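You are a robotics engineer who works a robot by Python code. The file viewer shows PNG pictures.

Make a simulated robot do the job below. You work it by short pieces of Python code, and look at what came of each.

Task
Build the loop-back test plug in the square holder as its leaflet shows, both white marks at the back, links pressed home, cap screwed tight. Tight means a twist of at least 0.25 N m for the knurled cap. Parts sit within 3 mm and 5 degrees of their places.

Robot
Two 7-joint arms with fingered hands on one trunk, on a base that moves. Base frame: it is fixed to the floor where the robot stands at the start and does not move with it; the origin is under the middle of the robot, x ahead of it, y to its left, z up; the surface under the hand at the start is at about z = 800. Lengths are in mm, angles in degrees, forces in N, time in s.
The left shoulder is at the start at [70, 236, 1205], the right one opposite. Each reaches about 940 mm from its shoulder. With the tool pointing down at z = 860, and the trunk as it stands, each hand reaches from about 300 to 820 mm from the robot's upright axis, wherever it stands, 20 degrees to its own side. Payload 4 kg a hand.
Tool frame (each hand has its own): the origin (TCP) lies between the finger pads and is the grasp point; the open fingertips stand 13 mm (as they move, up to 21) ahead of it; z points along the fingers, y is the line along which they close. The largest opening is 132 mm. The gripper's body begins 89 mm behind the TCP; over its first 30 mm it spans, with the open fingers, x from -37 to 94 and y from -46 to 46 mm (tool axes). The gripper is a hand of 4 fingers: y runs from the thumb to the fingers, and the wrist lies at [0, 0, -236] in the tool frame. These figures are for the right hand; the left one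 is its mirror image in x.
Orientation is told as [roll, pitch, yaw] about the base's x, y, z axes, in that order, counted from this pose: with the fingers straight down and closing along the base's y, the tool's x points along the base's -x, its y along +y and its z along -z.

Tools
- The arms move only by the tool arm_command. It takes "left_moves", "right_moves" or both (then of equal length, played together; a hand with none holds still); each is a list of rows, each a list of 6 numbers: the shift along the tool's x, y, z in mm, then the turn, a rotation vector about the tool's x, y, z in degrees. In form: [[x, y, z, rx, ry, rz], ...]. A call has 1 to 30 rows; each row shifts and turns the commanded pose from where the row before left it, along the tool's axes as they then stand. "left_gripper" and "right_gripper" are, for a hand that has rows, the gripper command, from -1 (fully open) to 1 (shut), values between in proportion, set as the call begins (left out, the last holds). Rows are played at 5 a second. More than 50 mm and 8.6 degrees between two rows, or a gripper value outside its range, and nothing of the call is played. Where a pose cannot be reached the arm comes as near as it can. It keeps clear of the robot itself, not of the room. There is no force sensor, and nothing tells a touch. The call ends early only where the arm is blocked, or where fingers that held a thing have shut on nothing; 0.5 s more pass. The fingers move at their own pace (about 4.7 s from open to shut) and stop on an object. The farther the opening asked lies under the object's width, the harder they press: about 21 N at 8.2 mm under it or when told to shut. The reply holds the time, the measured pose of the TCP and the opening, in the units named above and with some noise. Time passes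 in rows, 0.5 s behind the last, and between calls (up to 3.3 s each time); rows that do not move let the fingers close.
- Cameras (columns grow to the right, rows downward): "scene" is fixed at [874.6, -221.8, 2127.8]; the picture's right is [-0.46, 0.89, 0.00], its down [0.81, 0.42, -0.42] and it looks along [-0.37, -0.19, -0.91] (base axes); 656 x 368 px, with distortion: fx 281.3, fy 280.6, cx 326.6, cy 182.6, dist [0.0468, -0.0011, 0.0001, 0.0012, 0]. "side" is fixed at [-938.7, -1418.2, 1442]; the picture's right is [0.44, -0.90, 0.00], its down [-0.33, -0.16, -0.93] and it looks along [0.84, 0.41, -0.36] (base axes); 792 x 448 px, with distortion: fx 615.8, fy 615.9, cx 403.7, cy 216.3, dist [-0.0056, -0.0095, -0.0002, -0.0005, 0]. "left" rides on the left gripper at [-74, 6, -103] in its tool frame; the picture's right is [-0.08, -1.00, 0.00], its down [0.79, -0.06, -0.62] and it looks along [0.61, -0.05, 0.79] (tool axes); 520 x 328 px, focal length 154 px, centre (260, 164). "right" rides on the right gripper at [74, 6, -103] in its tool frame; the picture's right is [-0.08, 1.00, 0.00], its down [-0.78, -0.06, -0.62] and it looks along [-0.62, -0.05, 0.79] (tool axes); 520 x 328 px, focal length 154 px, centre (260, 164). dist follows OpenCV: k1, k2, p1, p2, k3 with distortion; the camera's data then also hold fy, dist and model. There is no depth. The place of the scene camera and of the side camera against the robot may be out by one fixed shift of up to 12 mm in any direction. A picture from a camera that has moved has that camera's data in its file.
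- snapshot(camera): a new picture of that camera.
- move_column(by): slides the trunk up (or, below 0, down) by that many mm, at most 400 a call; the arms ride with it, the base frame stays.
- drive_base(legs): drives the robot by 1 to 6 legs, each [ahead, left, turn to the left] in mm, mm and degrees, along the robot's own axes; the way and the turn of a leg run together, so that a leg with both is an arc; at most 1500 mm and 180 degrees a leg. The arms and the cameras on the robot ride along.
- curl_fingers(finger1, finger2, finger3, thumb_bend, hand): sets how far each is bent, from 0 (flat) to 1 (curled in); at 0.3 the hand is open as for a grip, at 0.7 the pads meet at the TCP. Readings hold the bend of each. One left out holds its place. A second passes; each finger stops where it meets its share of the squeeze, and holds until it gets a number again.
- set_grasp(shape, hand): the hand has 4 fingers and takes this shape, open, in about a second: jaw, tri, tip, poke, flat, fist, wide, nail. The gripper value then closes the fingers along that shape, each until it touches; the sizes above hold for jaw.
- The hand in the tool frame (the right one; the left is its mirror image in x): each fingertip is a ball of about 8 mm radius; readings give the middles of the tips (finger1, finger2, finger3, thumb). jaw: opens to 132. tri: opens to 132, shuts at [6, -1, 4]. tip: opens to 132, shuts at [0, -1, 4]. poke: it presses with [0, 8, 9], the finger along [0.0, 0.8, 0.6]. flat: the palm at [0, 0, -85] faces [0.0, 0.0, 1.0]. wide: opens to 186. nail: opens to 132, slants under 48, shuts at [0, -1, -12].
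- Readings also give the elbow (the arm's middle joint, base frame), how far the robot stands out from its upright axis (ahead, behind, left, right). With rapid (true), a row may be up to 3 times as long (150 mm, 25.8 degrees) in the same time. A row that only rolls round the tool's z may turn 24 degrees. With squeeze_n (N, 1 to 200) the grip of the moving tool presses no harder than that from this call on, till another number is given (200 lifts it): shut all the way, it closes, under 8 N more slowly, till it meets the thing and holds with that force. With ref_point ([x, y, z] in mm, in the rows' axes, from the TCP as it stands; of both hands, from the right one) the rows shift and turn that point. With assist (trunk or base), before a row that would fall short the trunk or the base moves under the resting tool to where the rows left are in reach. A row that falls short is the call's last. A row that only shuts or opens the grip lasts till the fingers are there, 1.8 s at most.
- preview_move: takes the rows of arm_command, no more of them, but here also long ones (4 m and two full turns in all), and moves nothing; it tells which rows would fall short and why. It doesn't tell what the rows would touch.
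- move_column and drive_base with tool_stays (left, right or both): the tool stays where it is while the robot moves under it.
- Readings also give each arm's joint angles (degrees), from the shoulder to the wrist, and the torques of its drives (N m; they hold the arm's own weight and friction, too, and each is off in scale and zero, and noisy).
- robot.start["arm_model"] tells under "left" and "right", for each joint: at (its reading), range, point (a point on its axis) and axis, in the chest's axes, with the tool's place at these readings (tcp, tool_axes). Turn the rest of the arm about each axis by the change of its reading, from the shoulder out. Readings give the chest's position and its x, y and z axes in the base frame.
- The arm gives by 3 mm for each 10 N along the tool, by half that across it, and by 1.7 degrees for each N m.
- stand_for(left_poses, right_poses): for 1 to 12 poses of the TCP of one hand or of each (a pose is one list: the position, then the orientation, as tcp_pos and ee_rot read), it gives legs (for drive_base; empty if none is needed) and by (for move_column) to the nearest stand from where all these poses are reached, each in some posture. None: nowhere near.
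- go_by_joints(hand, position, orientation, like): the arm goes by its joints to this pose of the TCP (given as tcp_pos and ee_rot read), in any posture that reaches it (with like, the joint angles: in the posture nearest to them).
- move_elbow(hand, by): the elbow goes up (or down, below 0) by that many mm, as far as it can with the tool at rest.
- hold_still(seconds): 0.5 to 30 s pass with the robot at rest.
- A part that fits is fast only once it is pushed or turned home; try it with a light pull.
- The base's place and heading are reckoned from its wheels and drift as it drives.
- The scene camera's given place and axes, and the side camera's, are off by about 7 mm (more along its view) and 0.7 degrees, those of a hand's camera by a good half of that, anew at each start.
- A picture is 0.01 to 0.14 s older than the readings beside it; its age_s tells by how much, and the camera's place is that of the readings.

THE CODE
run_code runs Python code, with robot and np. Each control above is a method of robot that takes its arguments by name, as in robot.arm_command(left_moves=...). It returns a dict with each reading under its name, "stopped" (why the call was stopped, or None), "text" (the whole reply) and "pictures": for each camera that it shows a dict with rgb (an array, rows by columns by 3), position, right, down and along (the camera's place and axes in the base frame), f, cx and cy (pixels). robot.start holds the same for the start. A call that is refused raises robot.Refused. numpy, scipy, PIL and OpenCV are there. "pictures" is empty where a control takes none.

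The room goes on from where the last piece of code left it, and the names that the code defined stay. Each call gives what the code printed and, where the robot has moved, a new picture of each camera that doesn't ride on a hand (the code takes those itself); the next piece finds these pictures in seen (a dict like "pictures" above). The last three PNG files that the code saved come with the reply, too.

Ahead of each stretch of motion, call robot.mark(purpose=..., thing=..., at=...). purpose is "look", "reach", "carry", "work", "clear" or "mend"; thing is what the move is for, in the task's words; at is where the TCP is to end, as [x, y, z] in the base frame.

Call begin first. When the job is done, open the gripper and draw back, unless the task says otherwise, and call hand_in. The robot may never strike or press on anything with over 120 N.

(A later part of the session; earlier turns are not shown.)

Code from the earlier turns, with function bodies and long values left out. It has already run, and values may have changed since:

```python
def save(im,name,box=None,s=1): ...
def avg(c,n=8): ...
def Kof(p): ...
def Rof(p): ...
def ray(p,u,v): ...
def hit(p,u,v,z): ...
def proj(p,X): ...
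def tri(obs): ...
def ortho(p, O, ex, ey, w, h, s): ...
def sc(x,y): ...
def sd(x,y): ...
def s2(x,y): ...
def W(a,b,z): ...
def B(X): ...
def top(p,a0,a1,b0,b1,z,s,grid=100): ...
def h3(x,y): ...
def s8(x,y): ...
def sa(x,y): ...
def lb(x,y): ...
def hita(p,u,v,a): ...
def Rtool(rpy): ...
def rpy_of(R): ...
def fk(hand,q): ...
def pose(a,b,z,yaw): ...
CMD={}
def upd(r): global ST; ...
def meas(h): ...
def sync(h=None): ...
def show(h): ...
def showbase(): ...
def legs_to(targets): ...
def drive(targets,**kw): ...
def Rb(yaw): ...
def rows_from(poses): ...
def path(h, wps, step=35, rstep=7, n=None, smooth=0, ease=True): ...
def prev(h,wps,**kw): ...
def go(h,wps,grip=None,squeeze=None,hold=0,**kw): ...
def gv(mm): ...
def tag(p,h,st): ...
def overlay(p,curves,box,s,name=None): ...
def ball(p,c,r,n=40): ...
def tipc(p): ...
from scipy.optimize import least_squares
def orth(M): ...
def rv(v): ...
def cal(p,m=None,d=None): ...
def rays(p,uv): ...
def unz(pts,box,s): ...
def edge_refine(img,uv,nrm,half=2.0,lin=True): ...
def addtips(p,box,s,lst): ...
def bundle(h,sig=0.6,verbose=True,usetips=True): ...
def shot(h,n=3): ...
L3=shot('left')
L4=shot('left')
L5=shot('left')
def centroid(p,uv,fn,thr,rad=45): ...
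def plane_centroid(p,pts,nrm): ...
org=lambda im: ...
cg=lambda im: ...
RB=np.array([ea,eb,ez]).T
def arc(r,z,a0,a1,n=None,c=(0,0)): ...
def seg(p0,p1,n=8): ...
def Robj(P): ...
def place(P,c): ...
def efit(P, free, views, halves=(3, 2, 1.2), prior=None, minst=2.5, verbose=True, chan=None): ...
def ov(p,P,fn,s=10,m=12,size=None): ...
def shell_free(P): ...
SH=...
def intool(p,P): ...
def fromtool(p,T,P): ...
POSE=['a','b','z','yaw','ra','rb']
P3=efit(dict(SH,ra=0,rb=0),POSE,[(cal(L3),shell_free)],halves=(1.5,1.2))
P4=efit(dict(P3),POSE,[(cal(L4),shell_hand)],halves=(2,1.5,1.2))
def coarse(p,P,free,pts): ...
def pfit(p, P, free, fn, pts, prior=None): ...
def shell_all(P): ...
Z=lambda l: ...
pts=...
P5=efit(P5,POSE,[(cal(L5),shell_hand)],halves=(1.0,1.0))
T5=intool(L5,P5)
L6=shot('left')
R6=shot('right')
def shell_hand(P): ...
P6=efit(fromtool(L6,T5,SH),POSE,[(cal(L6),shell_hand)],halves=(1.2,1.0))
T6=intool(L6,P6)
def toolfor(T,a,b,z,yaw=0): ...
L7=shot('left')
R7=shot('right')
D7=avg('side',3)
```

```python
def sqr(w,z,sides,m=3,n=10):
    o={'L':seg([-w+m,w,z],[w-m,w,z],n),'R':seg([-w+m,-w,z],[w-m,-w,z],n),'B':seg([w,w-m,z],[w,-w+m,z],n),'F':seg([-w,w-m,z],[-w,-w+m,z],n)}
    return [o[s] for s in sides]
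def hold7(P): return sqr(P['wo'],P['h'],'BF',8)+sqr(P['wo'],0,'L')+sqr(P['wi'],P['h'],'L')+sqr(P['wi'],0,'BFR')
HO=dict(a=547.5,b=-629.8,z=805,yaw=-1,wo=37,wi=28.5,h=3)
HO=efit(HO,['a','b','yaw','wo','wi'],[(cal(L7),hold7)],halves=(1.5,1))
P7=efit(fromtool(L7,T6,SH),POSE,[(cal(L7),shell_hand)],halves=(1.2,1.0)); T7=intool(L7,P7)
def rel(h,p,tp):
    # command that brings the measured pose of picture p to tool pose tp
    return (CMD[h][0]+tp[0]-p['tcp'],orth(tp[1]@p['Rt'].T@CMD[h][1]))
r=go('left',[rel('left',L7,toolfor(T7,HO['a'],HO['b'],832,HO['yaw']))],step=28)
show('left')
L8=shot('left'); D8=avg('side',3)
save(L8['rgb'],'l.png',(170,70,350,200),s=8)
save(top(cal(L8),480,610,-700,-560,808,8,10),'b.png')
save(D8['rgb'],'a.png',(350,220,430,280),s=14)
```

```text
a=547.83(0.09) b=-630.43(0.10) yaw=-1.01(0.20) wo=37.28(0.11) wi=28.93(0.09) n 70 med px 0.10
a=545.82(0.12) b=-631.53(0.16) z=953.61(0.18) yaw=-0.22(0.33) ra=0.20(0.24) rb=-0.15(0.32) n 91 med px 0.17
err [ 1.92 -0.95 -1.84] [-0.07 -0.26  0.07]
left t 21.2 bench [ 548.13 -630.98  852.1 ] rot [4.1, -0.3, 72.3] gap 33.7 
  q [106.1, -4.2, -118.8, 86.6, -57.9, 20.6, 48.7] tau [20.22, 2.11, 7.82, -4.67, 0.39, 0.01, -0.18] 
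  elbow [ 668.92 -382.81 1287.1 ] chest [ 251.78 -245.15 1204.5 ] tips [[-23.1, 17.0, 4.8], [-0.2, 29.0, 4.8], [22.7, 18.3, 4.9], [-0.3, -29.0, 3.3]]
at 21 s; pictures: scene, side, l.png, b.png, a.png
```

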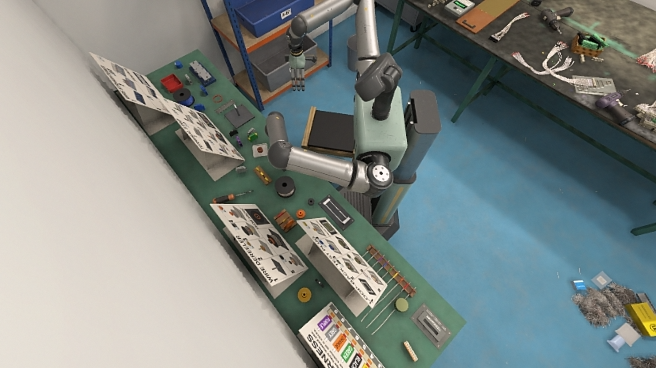

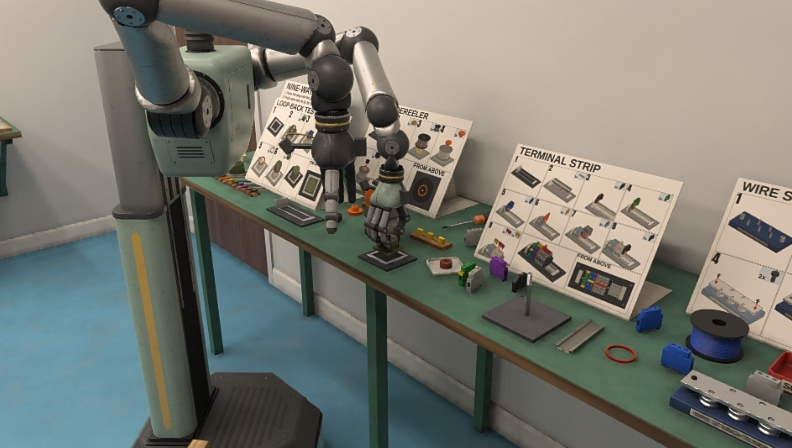

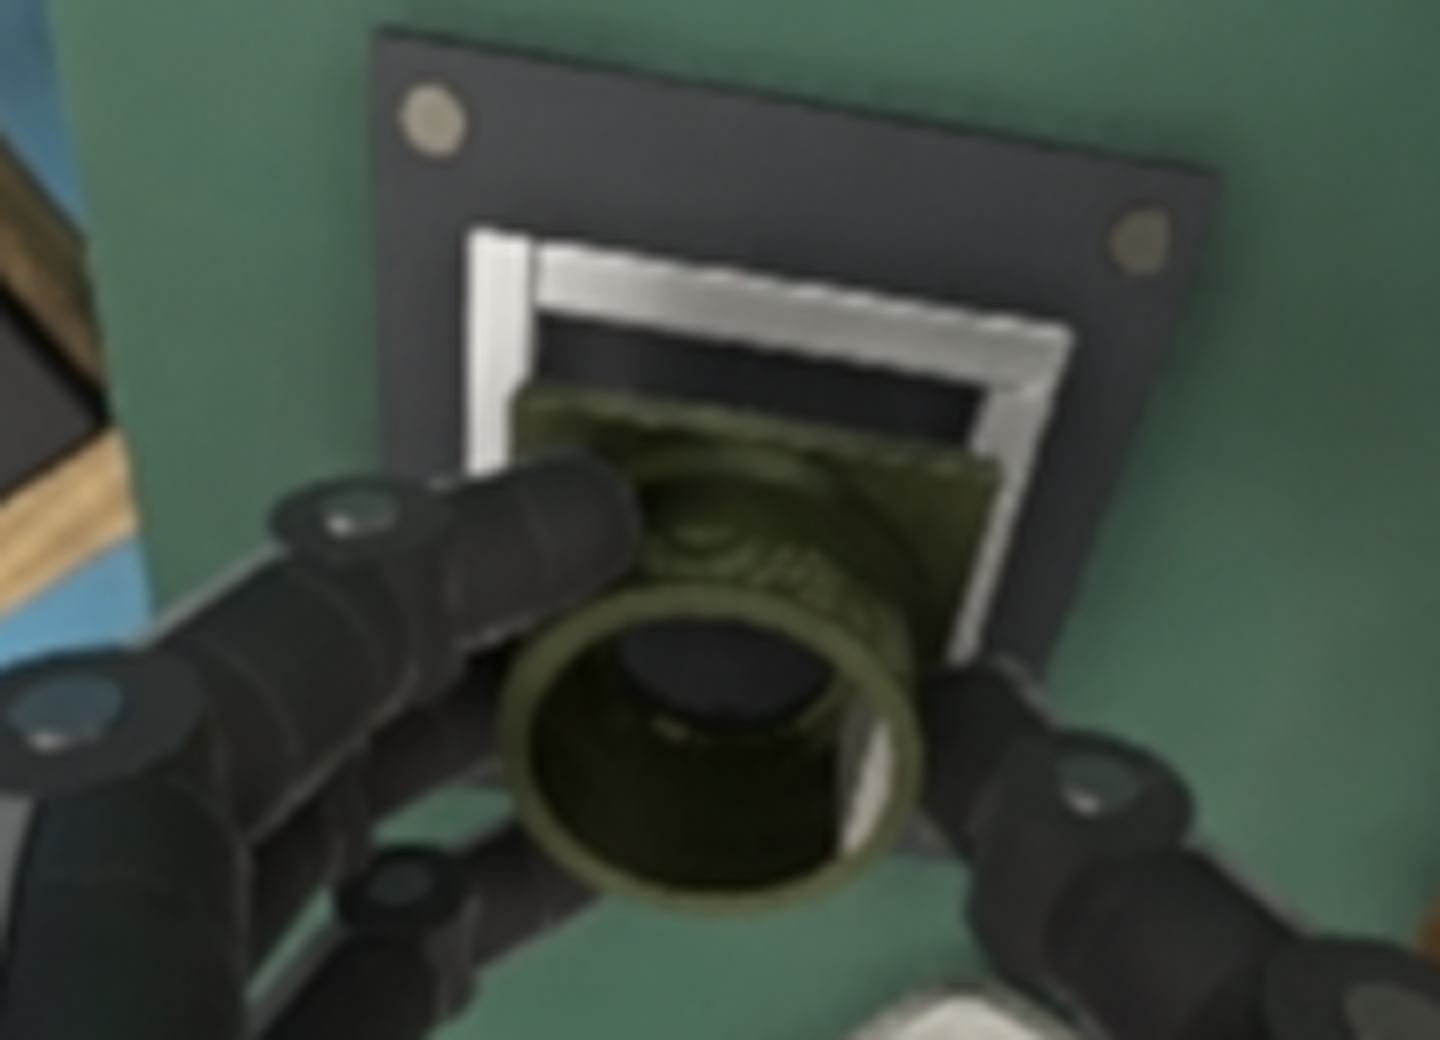

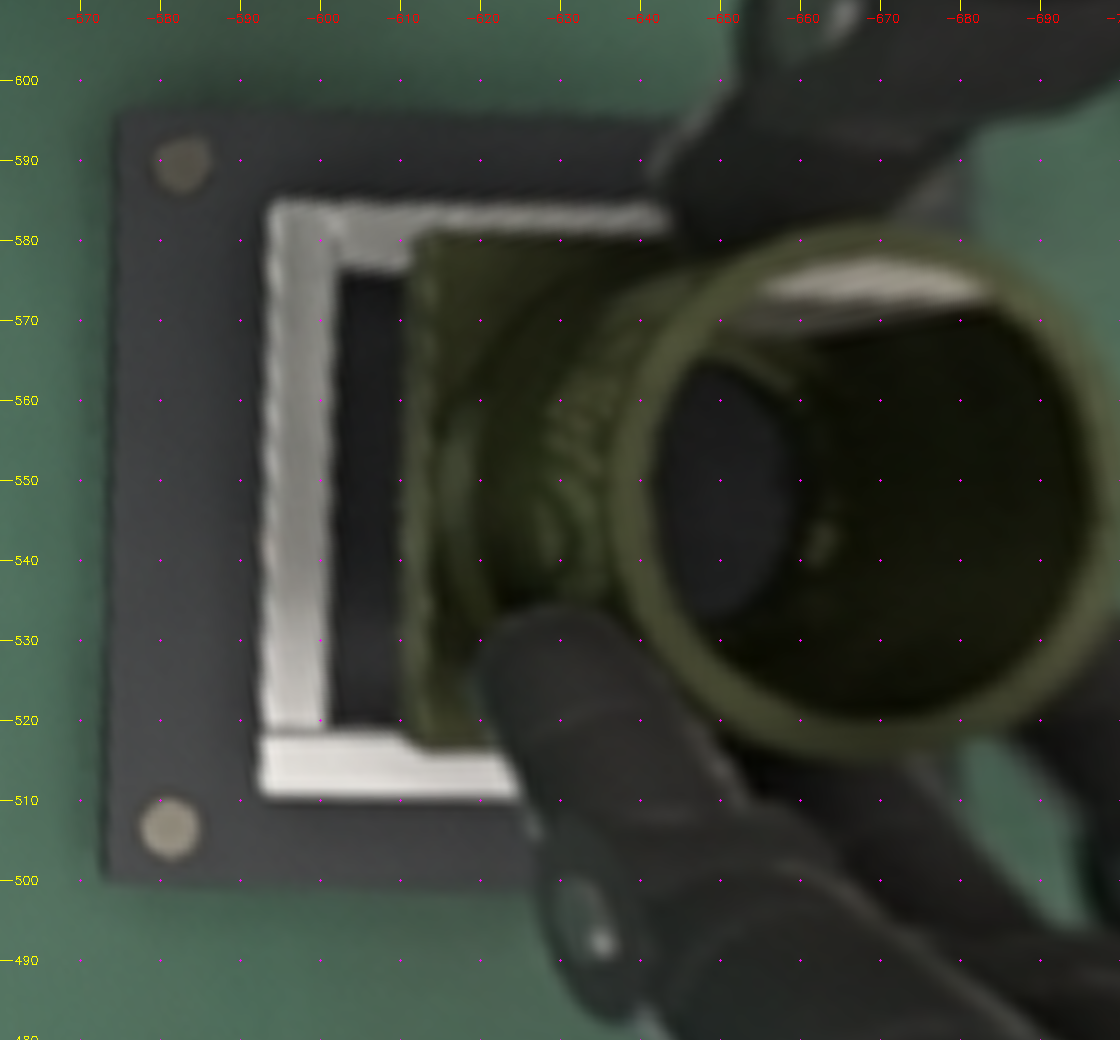

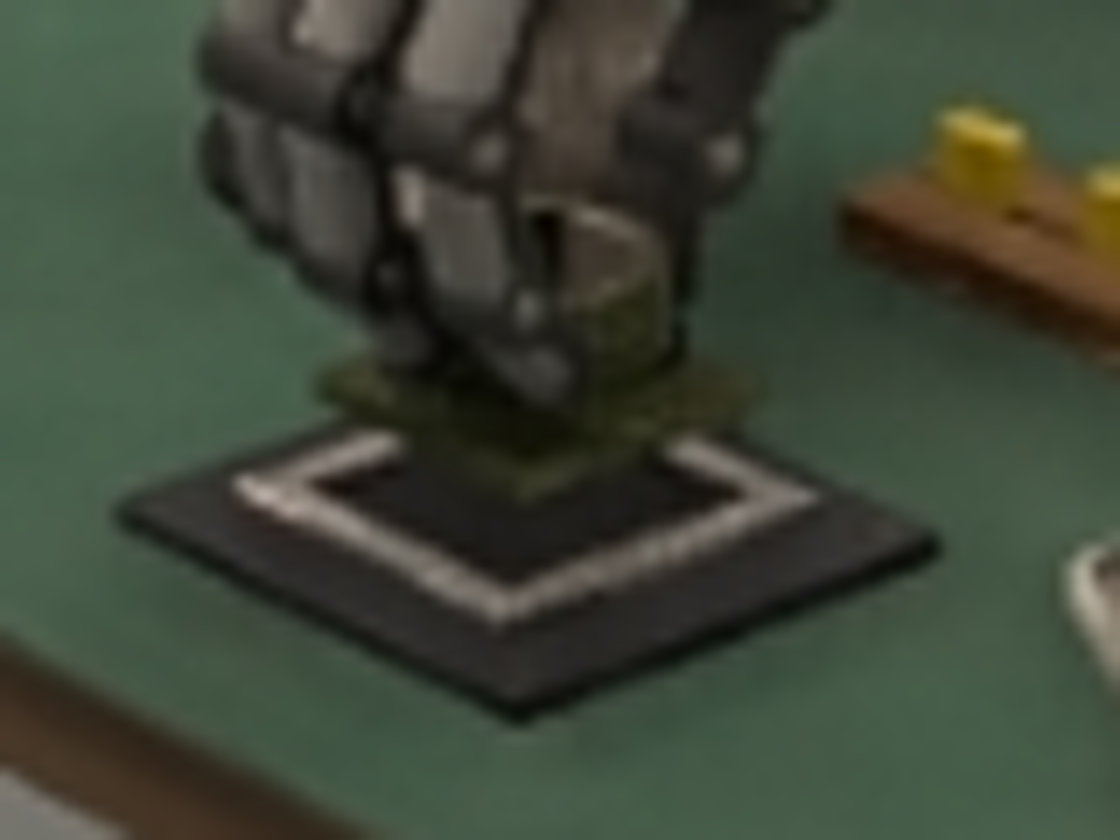

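```python
def hold8(P):
    wo,wi,h=P['wo'],P['wi'],P['h']
    return sqr(wo,0,'L')+sqr(wi,h,'L')+[seg([wo,wo-3,h],[wo,-8,h]),seg([-wo,wo-3,h],[-wo,10,h]),seg([wi,wi-2,0],[wi,wi-6,0],3),seg([-wi,wi-2,0],[-wi,wi-6,0],3)]
HO2=efit(HO,['a','b','yaw','wo','wi','z'],[(cal(L7),hold7),(cal(L8),hold8)],halves=(1.5,1))
HO8=efit(HO2,['a','b','yaw'],[(cal(L8),hold8)],halves=(1.5,1))
P8=efit(fromtool(L8,T7,SH),POSE,[(cal(L8),shell_hand)],halves=(1.2,1.0)); T8=intool(L8,P8)
r=go('left',[rel('left',L8,toolfor(T8,HO8['a'],HO8['b']+0.2,815,HO8['yaw']))],step=8)
show('left')
L9=shot('left'); D9=avg('side',3)
def hold9(P):
    wo,wi,h=P['wo'],P['wi'],P['h']
    return sqr(wo,0,'L')+sqr(wi,h,'L')+[seg([wo,wo-3,h],[wo,0,h]),seg([-wo,wo-3,h],[-wo,16,h])]
HO9=efit(HO2,['a','b','yaw'],[(cal(L9),hold9)],halves=(1.5,1))
P9=efit(fromtool(L9,T8,SH),POSE,[(cal(L9),shell_hand)],halves=(1.0,1.0))
save(top(cal(L9),490,600,-690,-570,810,9,10),'b.png')
save(D9['rgb'],'a.png',(350,220,430,280),s=14)
```

```text
a=547.46(0.08) b=-629.76(0.27) yaw=-0.71(0.15) wo=36.63(0.14) wi=28.98(0.10) z=806.87(0.65) n 112 med px 0.20
a=547.20(0.11) b=-629.78(0.08) yaw=-0.88(0.22) n 42 med px 0.18
a=547.89(0.12) b=-629.16(0.15) z=828.95(0.17) yaw=-1.02(0.33) ra=0.79(0.21) rb=0.16(0.29) n 90 med px 0.10
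err [ 0.63 -1.1  -0.01] [ 0.34 -0.27  0.02]
left t 22.0 bench [ 546.08 -631.23  840.  ] rot [4.1, 0.1, 72.4] gap 33.7 
  q [104.6, -4.3, -119.3, 86.7, -56.9, 18.6, 48.9] tau [20.74, 1.83, 8.2, -4.23, 0.26, -0.03, -0.09] 
  elbow [ 668.29 -386.48 1276.4 ] chest [ 251.66 -245.41 1204.5 ] tips [[-23.1, 17.0, 4.8], [-0.2, 29.0, 4.8], [22.7, 18.3, 4.9], [-0.3, -29.0, 3.3]]
a=547.67(0.19) b=-630.29(0.08) yaw=-0.67(0.24) n 36 med px 0.32
a=546.26(0.12) b=-629.19(0.15) z=817.14(0.17) yaw=-0.81(0.33) ra=1.01(0.21) rb=-0.77(0.29) n 91 med px 0.11
at 22 s; pictures: scene, side, b.png, a.png
```

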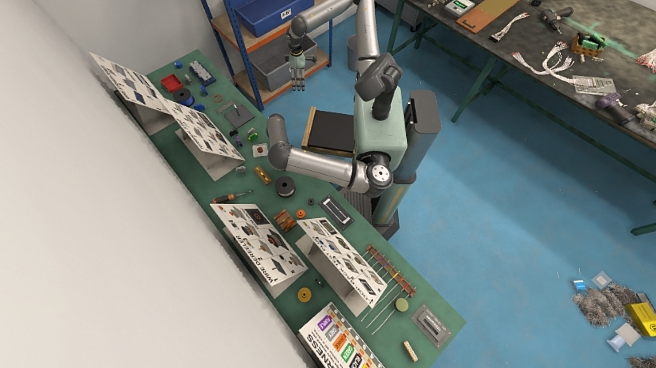

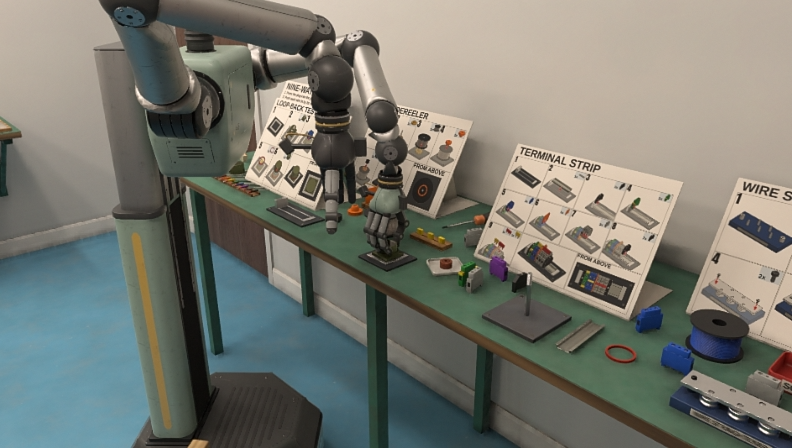

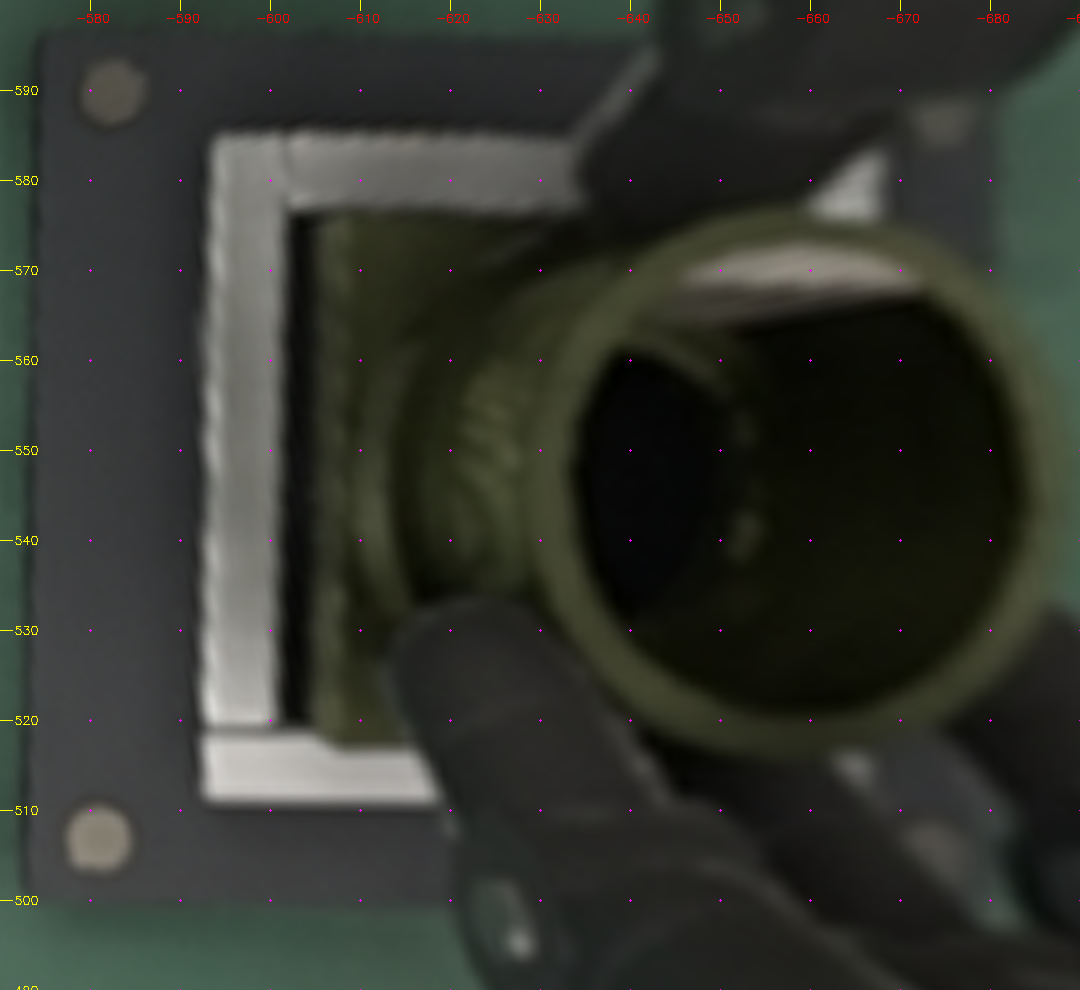

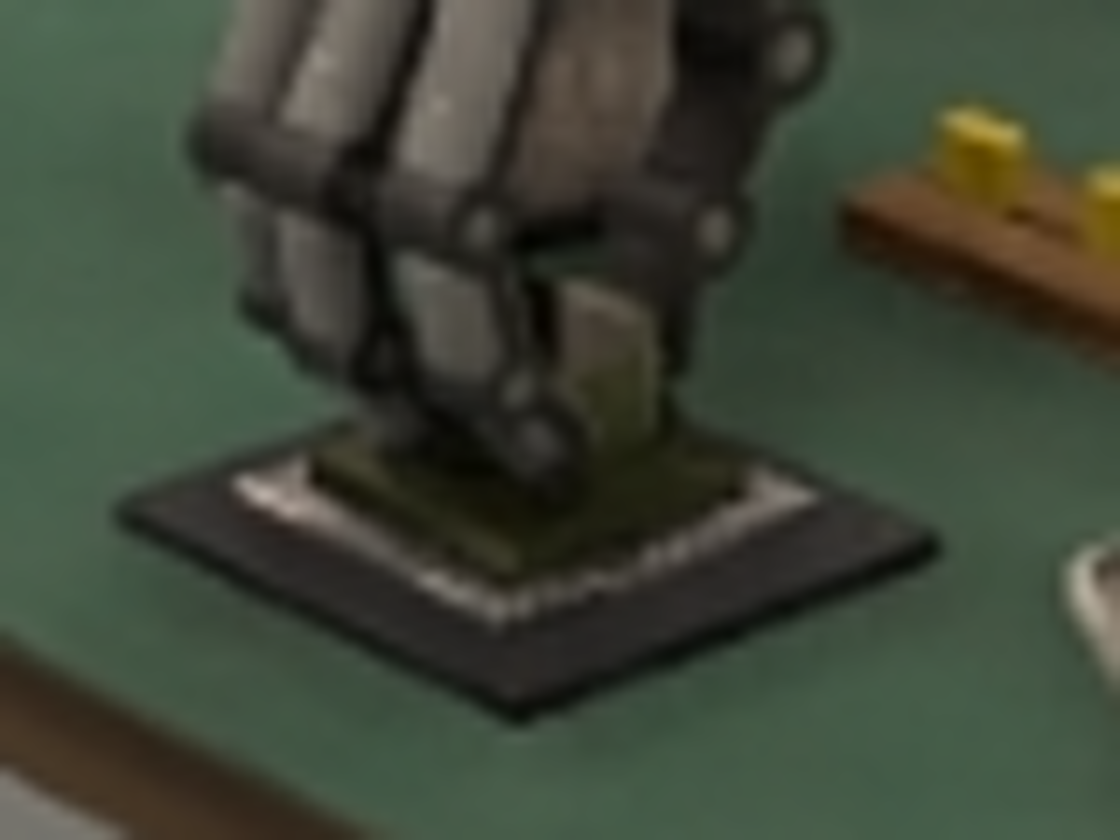

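```python
def dcmd(h,da=0,db=0,dz=0,rot=(0,0,0)):
    return (CMD[h][0]+W(da,db,dz),RB@rv(rot)@RB.T@CMD[h][1])
print(B(cal(L9)['position']))
r=go('left',[dcmd('left',1.5,0,-1.5),dcmd('left',1.5,0,-9.5)],step=3.5)
show('left')
L10=shot('left'); D10=avg('side',3)
T9=intool(L9,P9)
P10=efit(fromtool(L10,T9,SH),POSE,[(cal(L10),shell_hand)],halves=(1.0,1.0)); print(T9[0],intool(L10,P10)[0])
save(top(cal(L10),490,600,-690,-570,810,9,10),'b.png')
save(D10['rgb'],'a.png',(350,220,430,280),s=14)
```

```text
[ 545.04 -547.32  948.19]
err [ 0.45 -2.31  4.29] [ 0.02  0.04 -0.18]
left t 23.0 bench [ 547.4  -632.43  834.8 ] rot [4.3, 0.5, 72.2] gap 34.3 
  q [104.0, -4.1, -119.6, 86.3, -56.4, 18.2, 48.2] tau [15.89, 1.19, 4.5, -4.89, 0.7, -1.06, -0.2] 
  elbow [ 673.78 -385.44 1273.3 ] chest [ 249.86 -242.68 1204.7 ] tips [[-23.1, 17.0, 4.8], [-0.2, 29.0, 4.8], [22.8, 18.2, 4.6], [-0.3, -29.0, 3.3]]
a=547.28(0.15) b=-630.67(0.38) z=812.52(0.30) yaw=0.46(0.54) ra=-1.21(0.33) rb=0.27(0.39) n 78 med px 0.07
[-2.1  -1.92 22.78] [-1.99 -1.67 22.2 ]
at 23 s; pictures: scene, side, b.png, a.png
```

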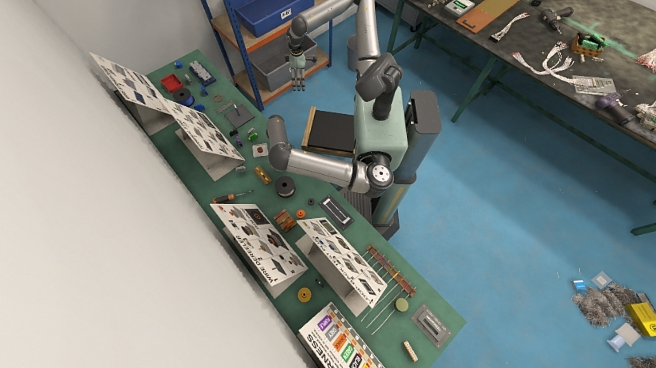

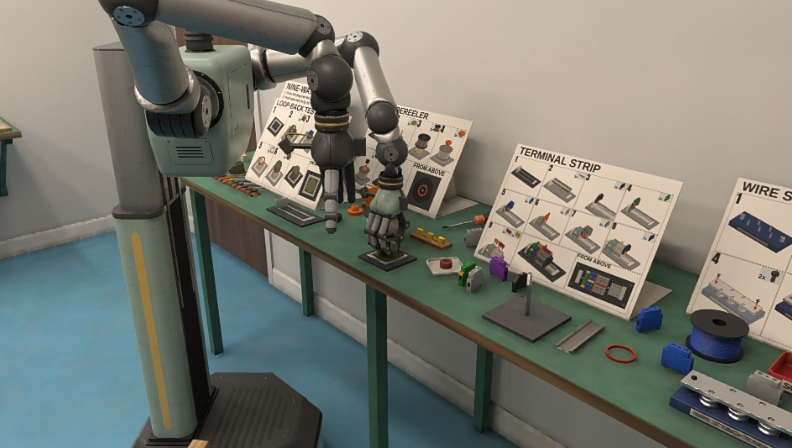

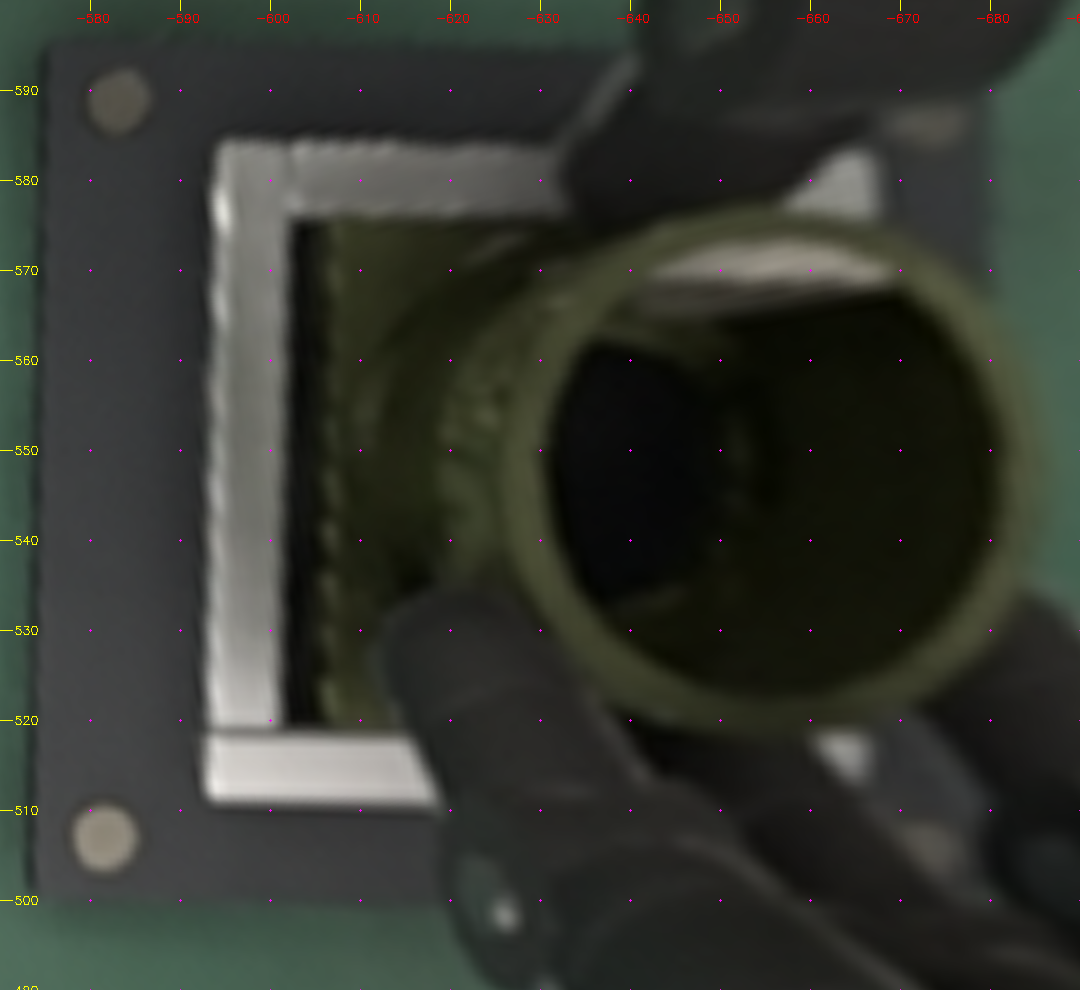

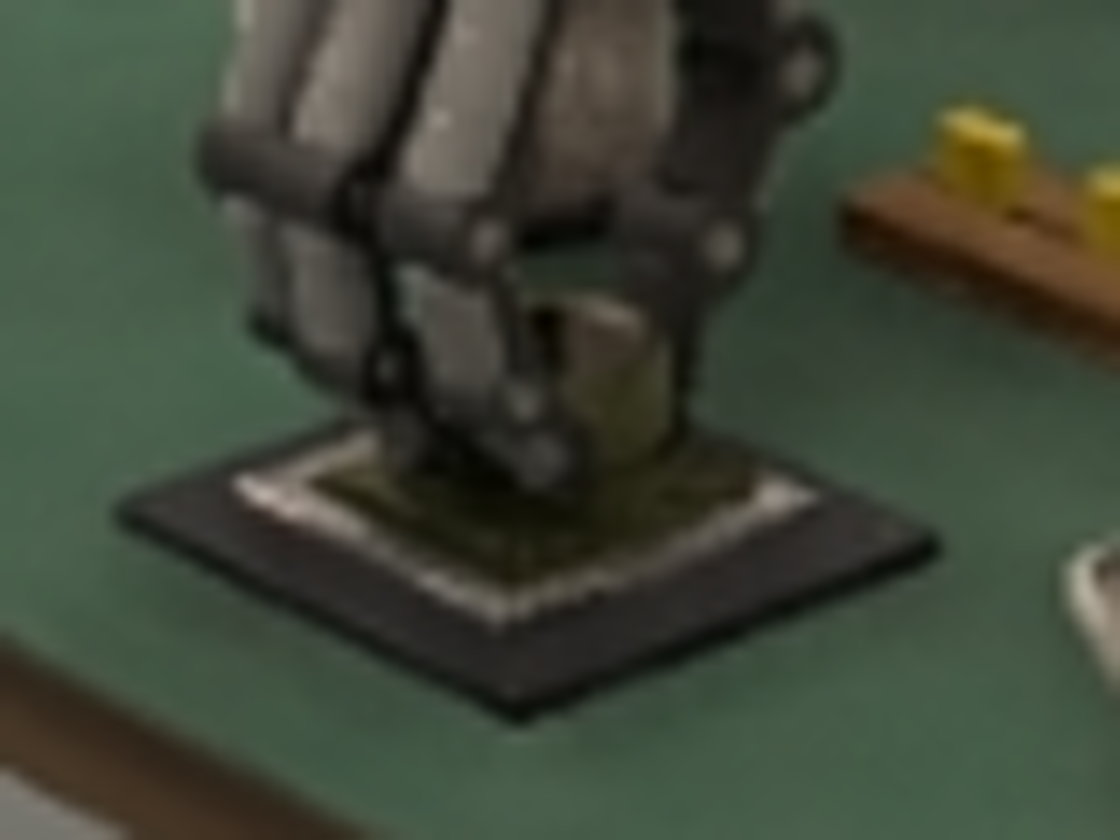

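```python
r=go('left',[dcmd('left',0,0.5,3.2),dcmd('left',0,2.0,3.2),dcmd('left',0,2.0,-0.5)],step=2.2)
show('left')
L11=shot('left'); D11=avg('side',3)
P11=efit(fromtool(L11,intool(L10,P10),SH),POSE,[(cal(L11),shell_hand)],halves=(1.0,1.0)); print(intool(L11,P11)[0])
save(top(cal(L11),490,600,-690,-570,810,9,10),'b.png')
save(D11['rgb'],'a.png',(350,220,430,280),s=14)
```

```text
err [ 0.01 -2.34  5.19] [-0.26  0.13 -0.08]
left t 24.1 bench [ 546.97 -630.46  835.2 ] rot [4.3, 0.8, 72.3] gap 34.2 
  q [103.9, -3.6, -119.4, 87.0, -56.3, 17.6, 48.5] tau [16.24, 0.51, 4.69, -3.32, -0.08, -0.15, -0.27] 
  elbow [ 674.44 -383.26 1272.3 ] chest [ 251.18 -243.88 1204.3 ] tips [[-23.1, 17.0, 4.8], [-0.2, 29.0, 4.8], [22.8, 18.2, 4.6], [-0.3, -29.0, 3.3]]
a=546.76(0.15) b=-627.76(0.32) z=813.85(0.26) yaw=0.72(0.51) ra=-1.13(0.29) rb=0.73(0.39) n 79 med px 0.14
[-3.04 -1.56 21.25]
at 24 s; pictures: scene, side, b.png, a.png
```

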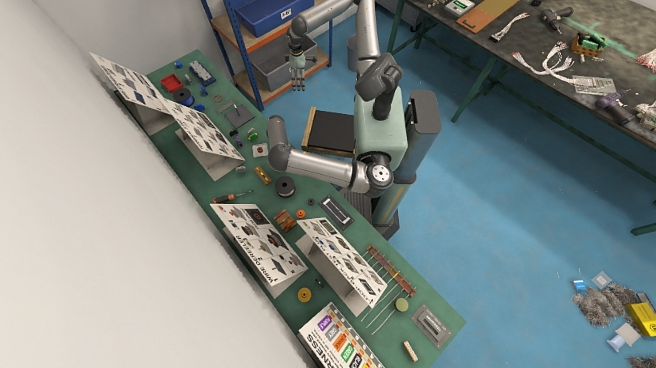

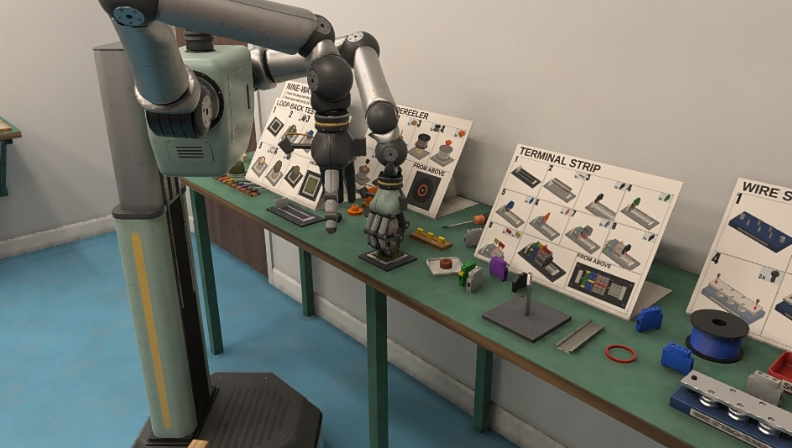

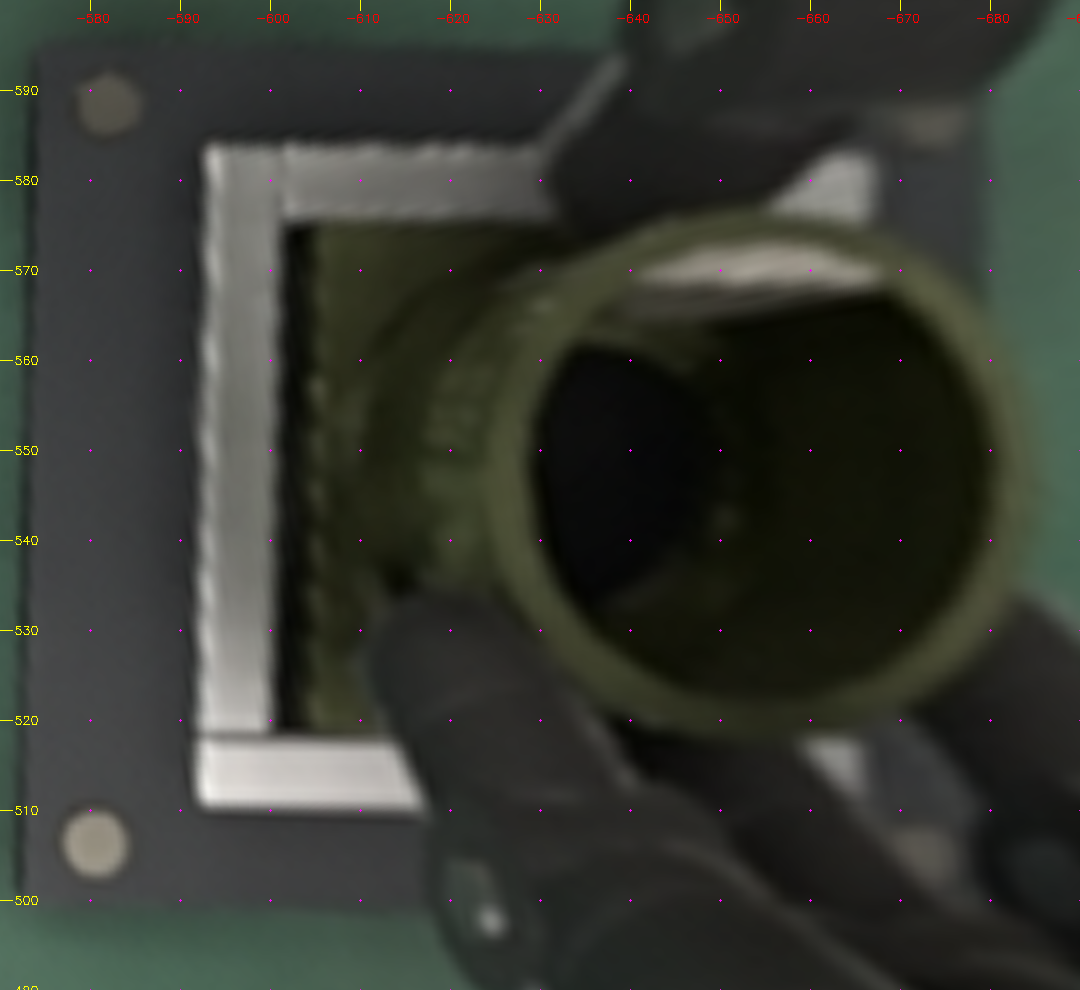

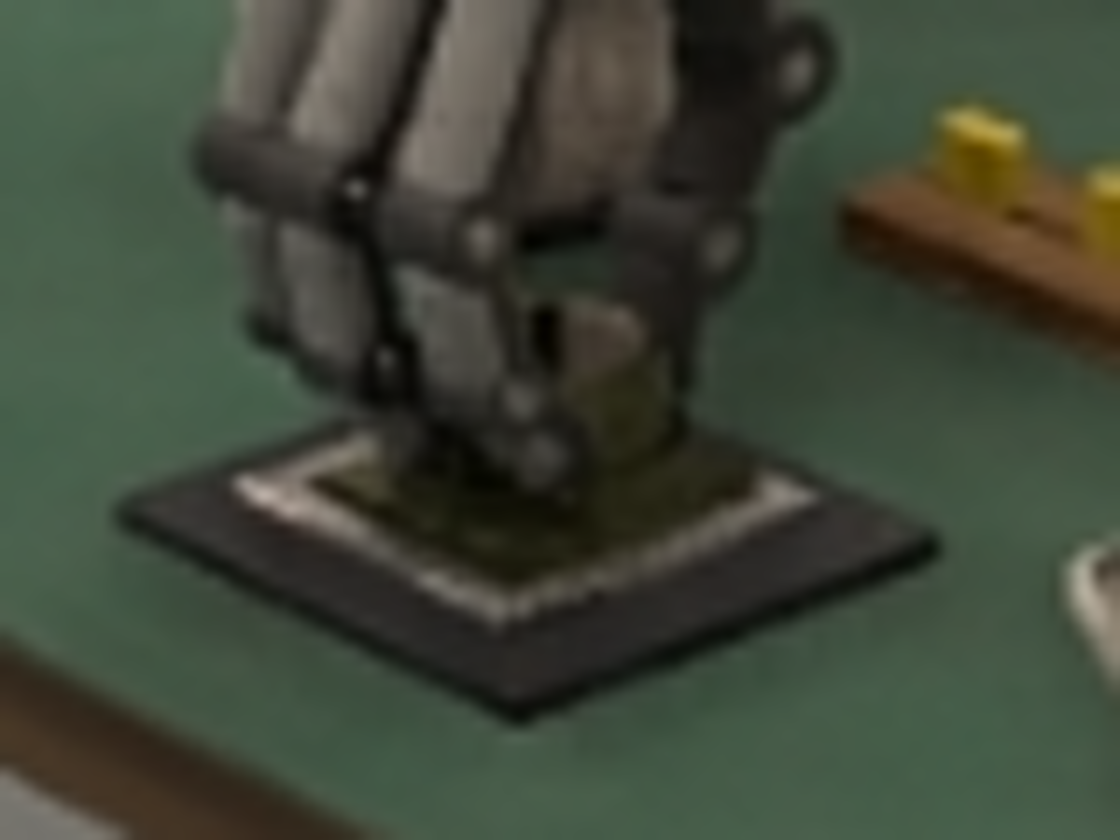

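```python
k=28/SH['w']; SH2=dict(SH,w=28,ri=SH['ri']*k,ro=SH['ro']*k,H=SH['H']*k)
def shell_top(P): return [arc(P['ri'],P['H'],55,315),arc(P['ro'],P['H'],200,330)]
for n,p,P_ in [('L3',L3,P3),('L4',L4,P4),('L9',L9,P9),('L10',L10,P10),('L11',L11,P11)]:
    print(n,end=' '); efit(dict(SH2,a=P_['a'],b=P_['b']-1.5,z=P_['z']-2.3,yaw=P_['yaw'],ra=0,rb=0),['a','b','z'],[(cal(p),shell_top)],halves=(1.5,1,1))
def blob(p,X,z,r=6,s=10):
    q=cal(p); im=top(q,X[0]-r,X[0]+r,X[1]-r,X[1]+r,z,s,0)[...,0].astype(float)
    bg=np.median(np.r_[im[0],im[-1],im[:,0],im[:,-1]]); fg=np.median(im[(r-1)*s:(r+1)*s,(r-1)*s:(r+1)*s])
    ys,xs=np.nonzero(im>(bg+fg)/2); return proj(q,W(X[0]+r-ys.mean()/s,X[1]+r-xs.mean()/s,z))[0]
for X in [(590.5,-583),(506,-582)]:
    ob=[(cal(p),*blob(p,X,806)) for p in (L7,L8,L9,L10,L11)]
    Xw,e=tri(ob); print(B(Xw),np.round(e,2))
R11=shot('right')
save(np.vstack([np.hstack([overlay(p,[],(355,232,420,274),12) for p in ps]) for ps in [(D7,D9),(D10,D11)]]),'a.png')
save(np.hstack([overlay(p,[],(378,72,460,142),9) for p in (R7,R11)]),'b.png')
save(np.vstack([np.hstack([overlay(p,[],(220,100,310,190),8) for p in ps]) for ps in [(L3,L9),(L10,L11)]]),'c.png')
```

```text
L3 a=768.62(0.08) b=253.66(0.23) z=801.73(0.27) n 55 med px 0.10
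L4 a=769.13(0.08) b=253.58(0.23) z=802.30(0.27) n 54 med px 0.10
L9 a=545.83(0.08) b=-631.98(0.24) z=813.69(0.27) n 54 med px 0.10
L10 a=547.50(0.08) b=-630.72(0.23) z=811.28(0.26) n 54 med px 0.10
L11 a=547.22(0.09) b=-627.81(0.26) z=812.76(0.30) n 54 med px 0.18
[ 590.62 -583.65  805.34] [0.64 0.38 0.73 0.86 0.7 ]
[ 506.64 -581.18  809.43] [0.55 0.36 0.17 0.51 0.77]
at 24 s; pictures: a.png, b.png, c.png
```

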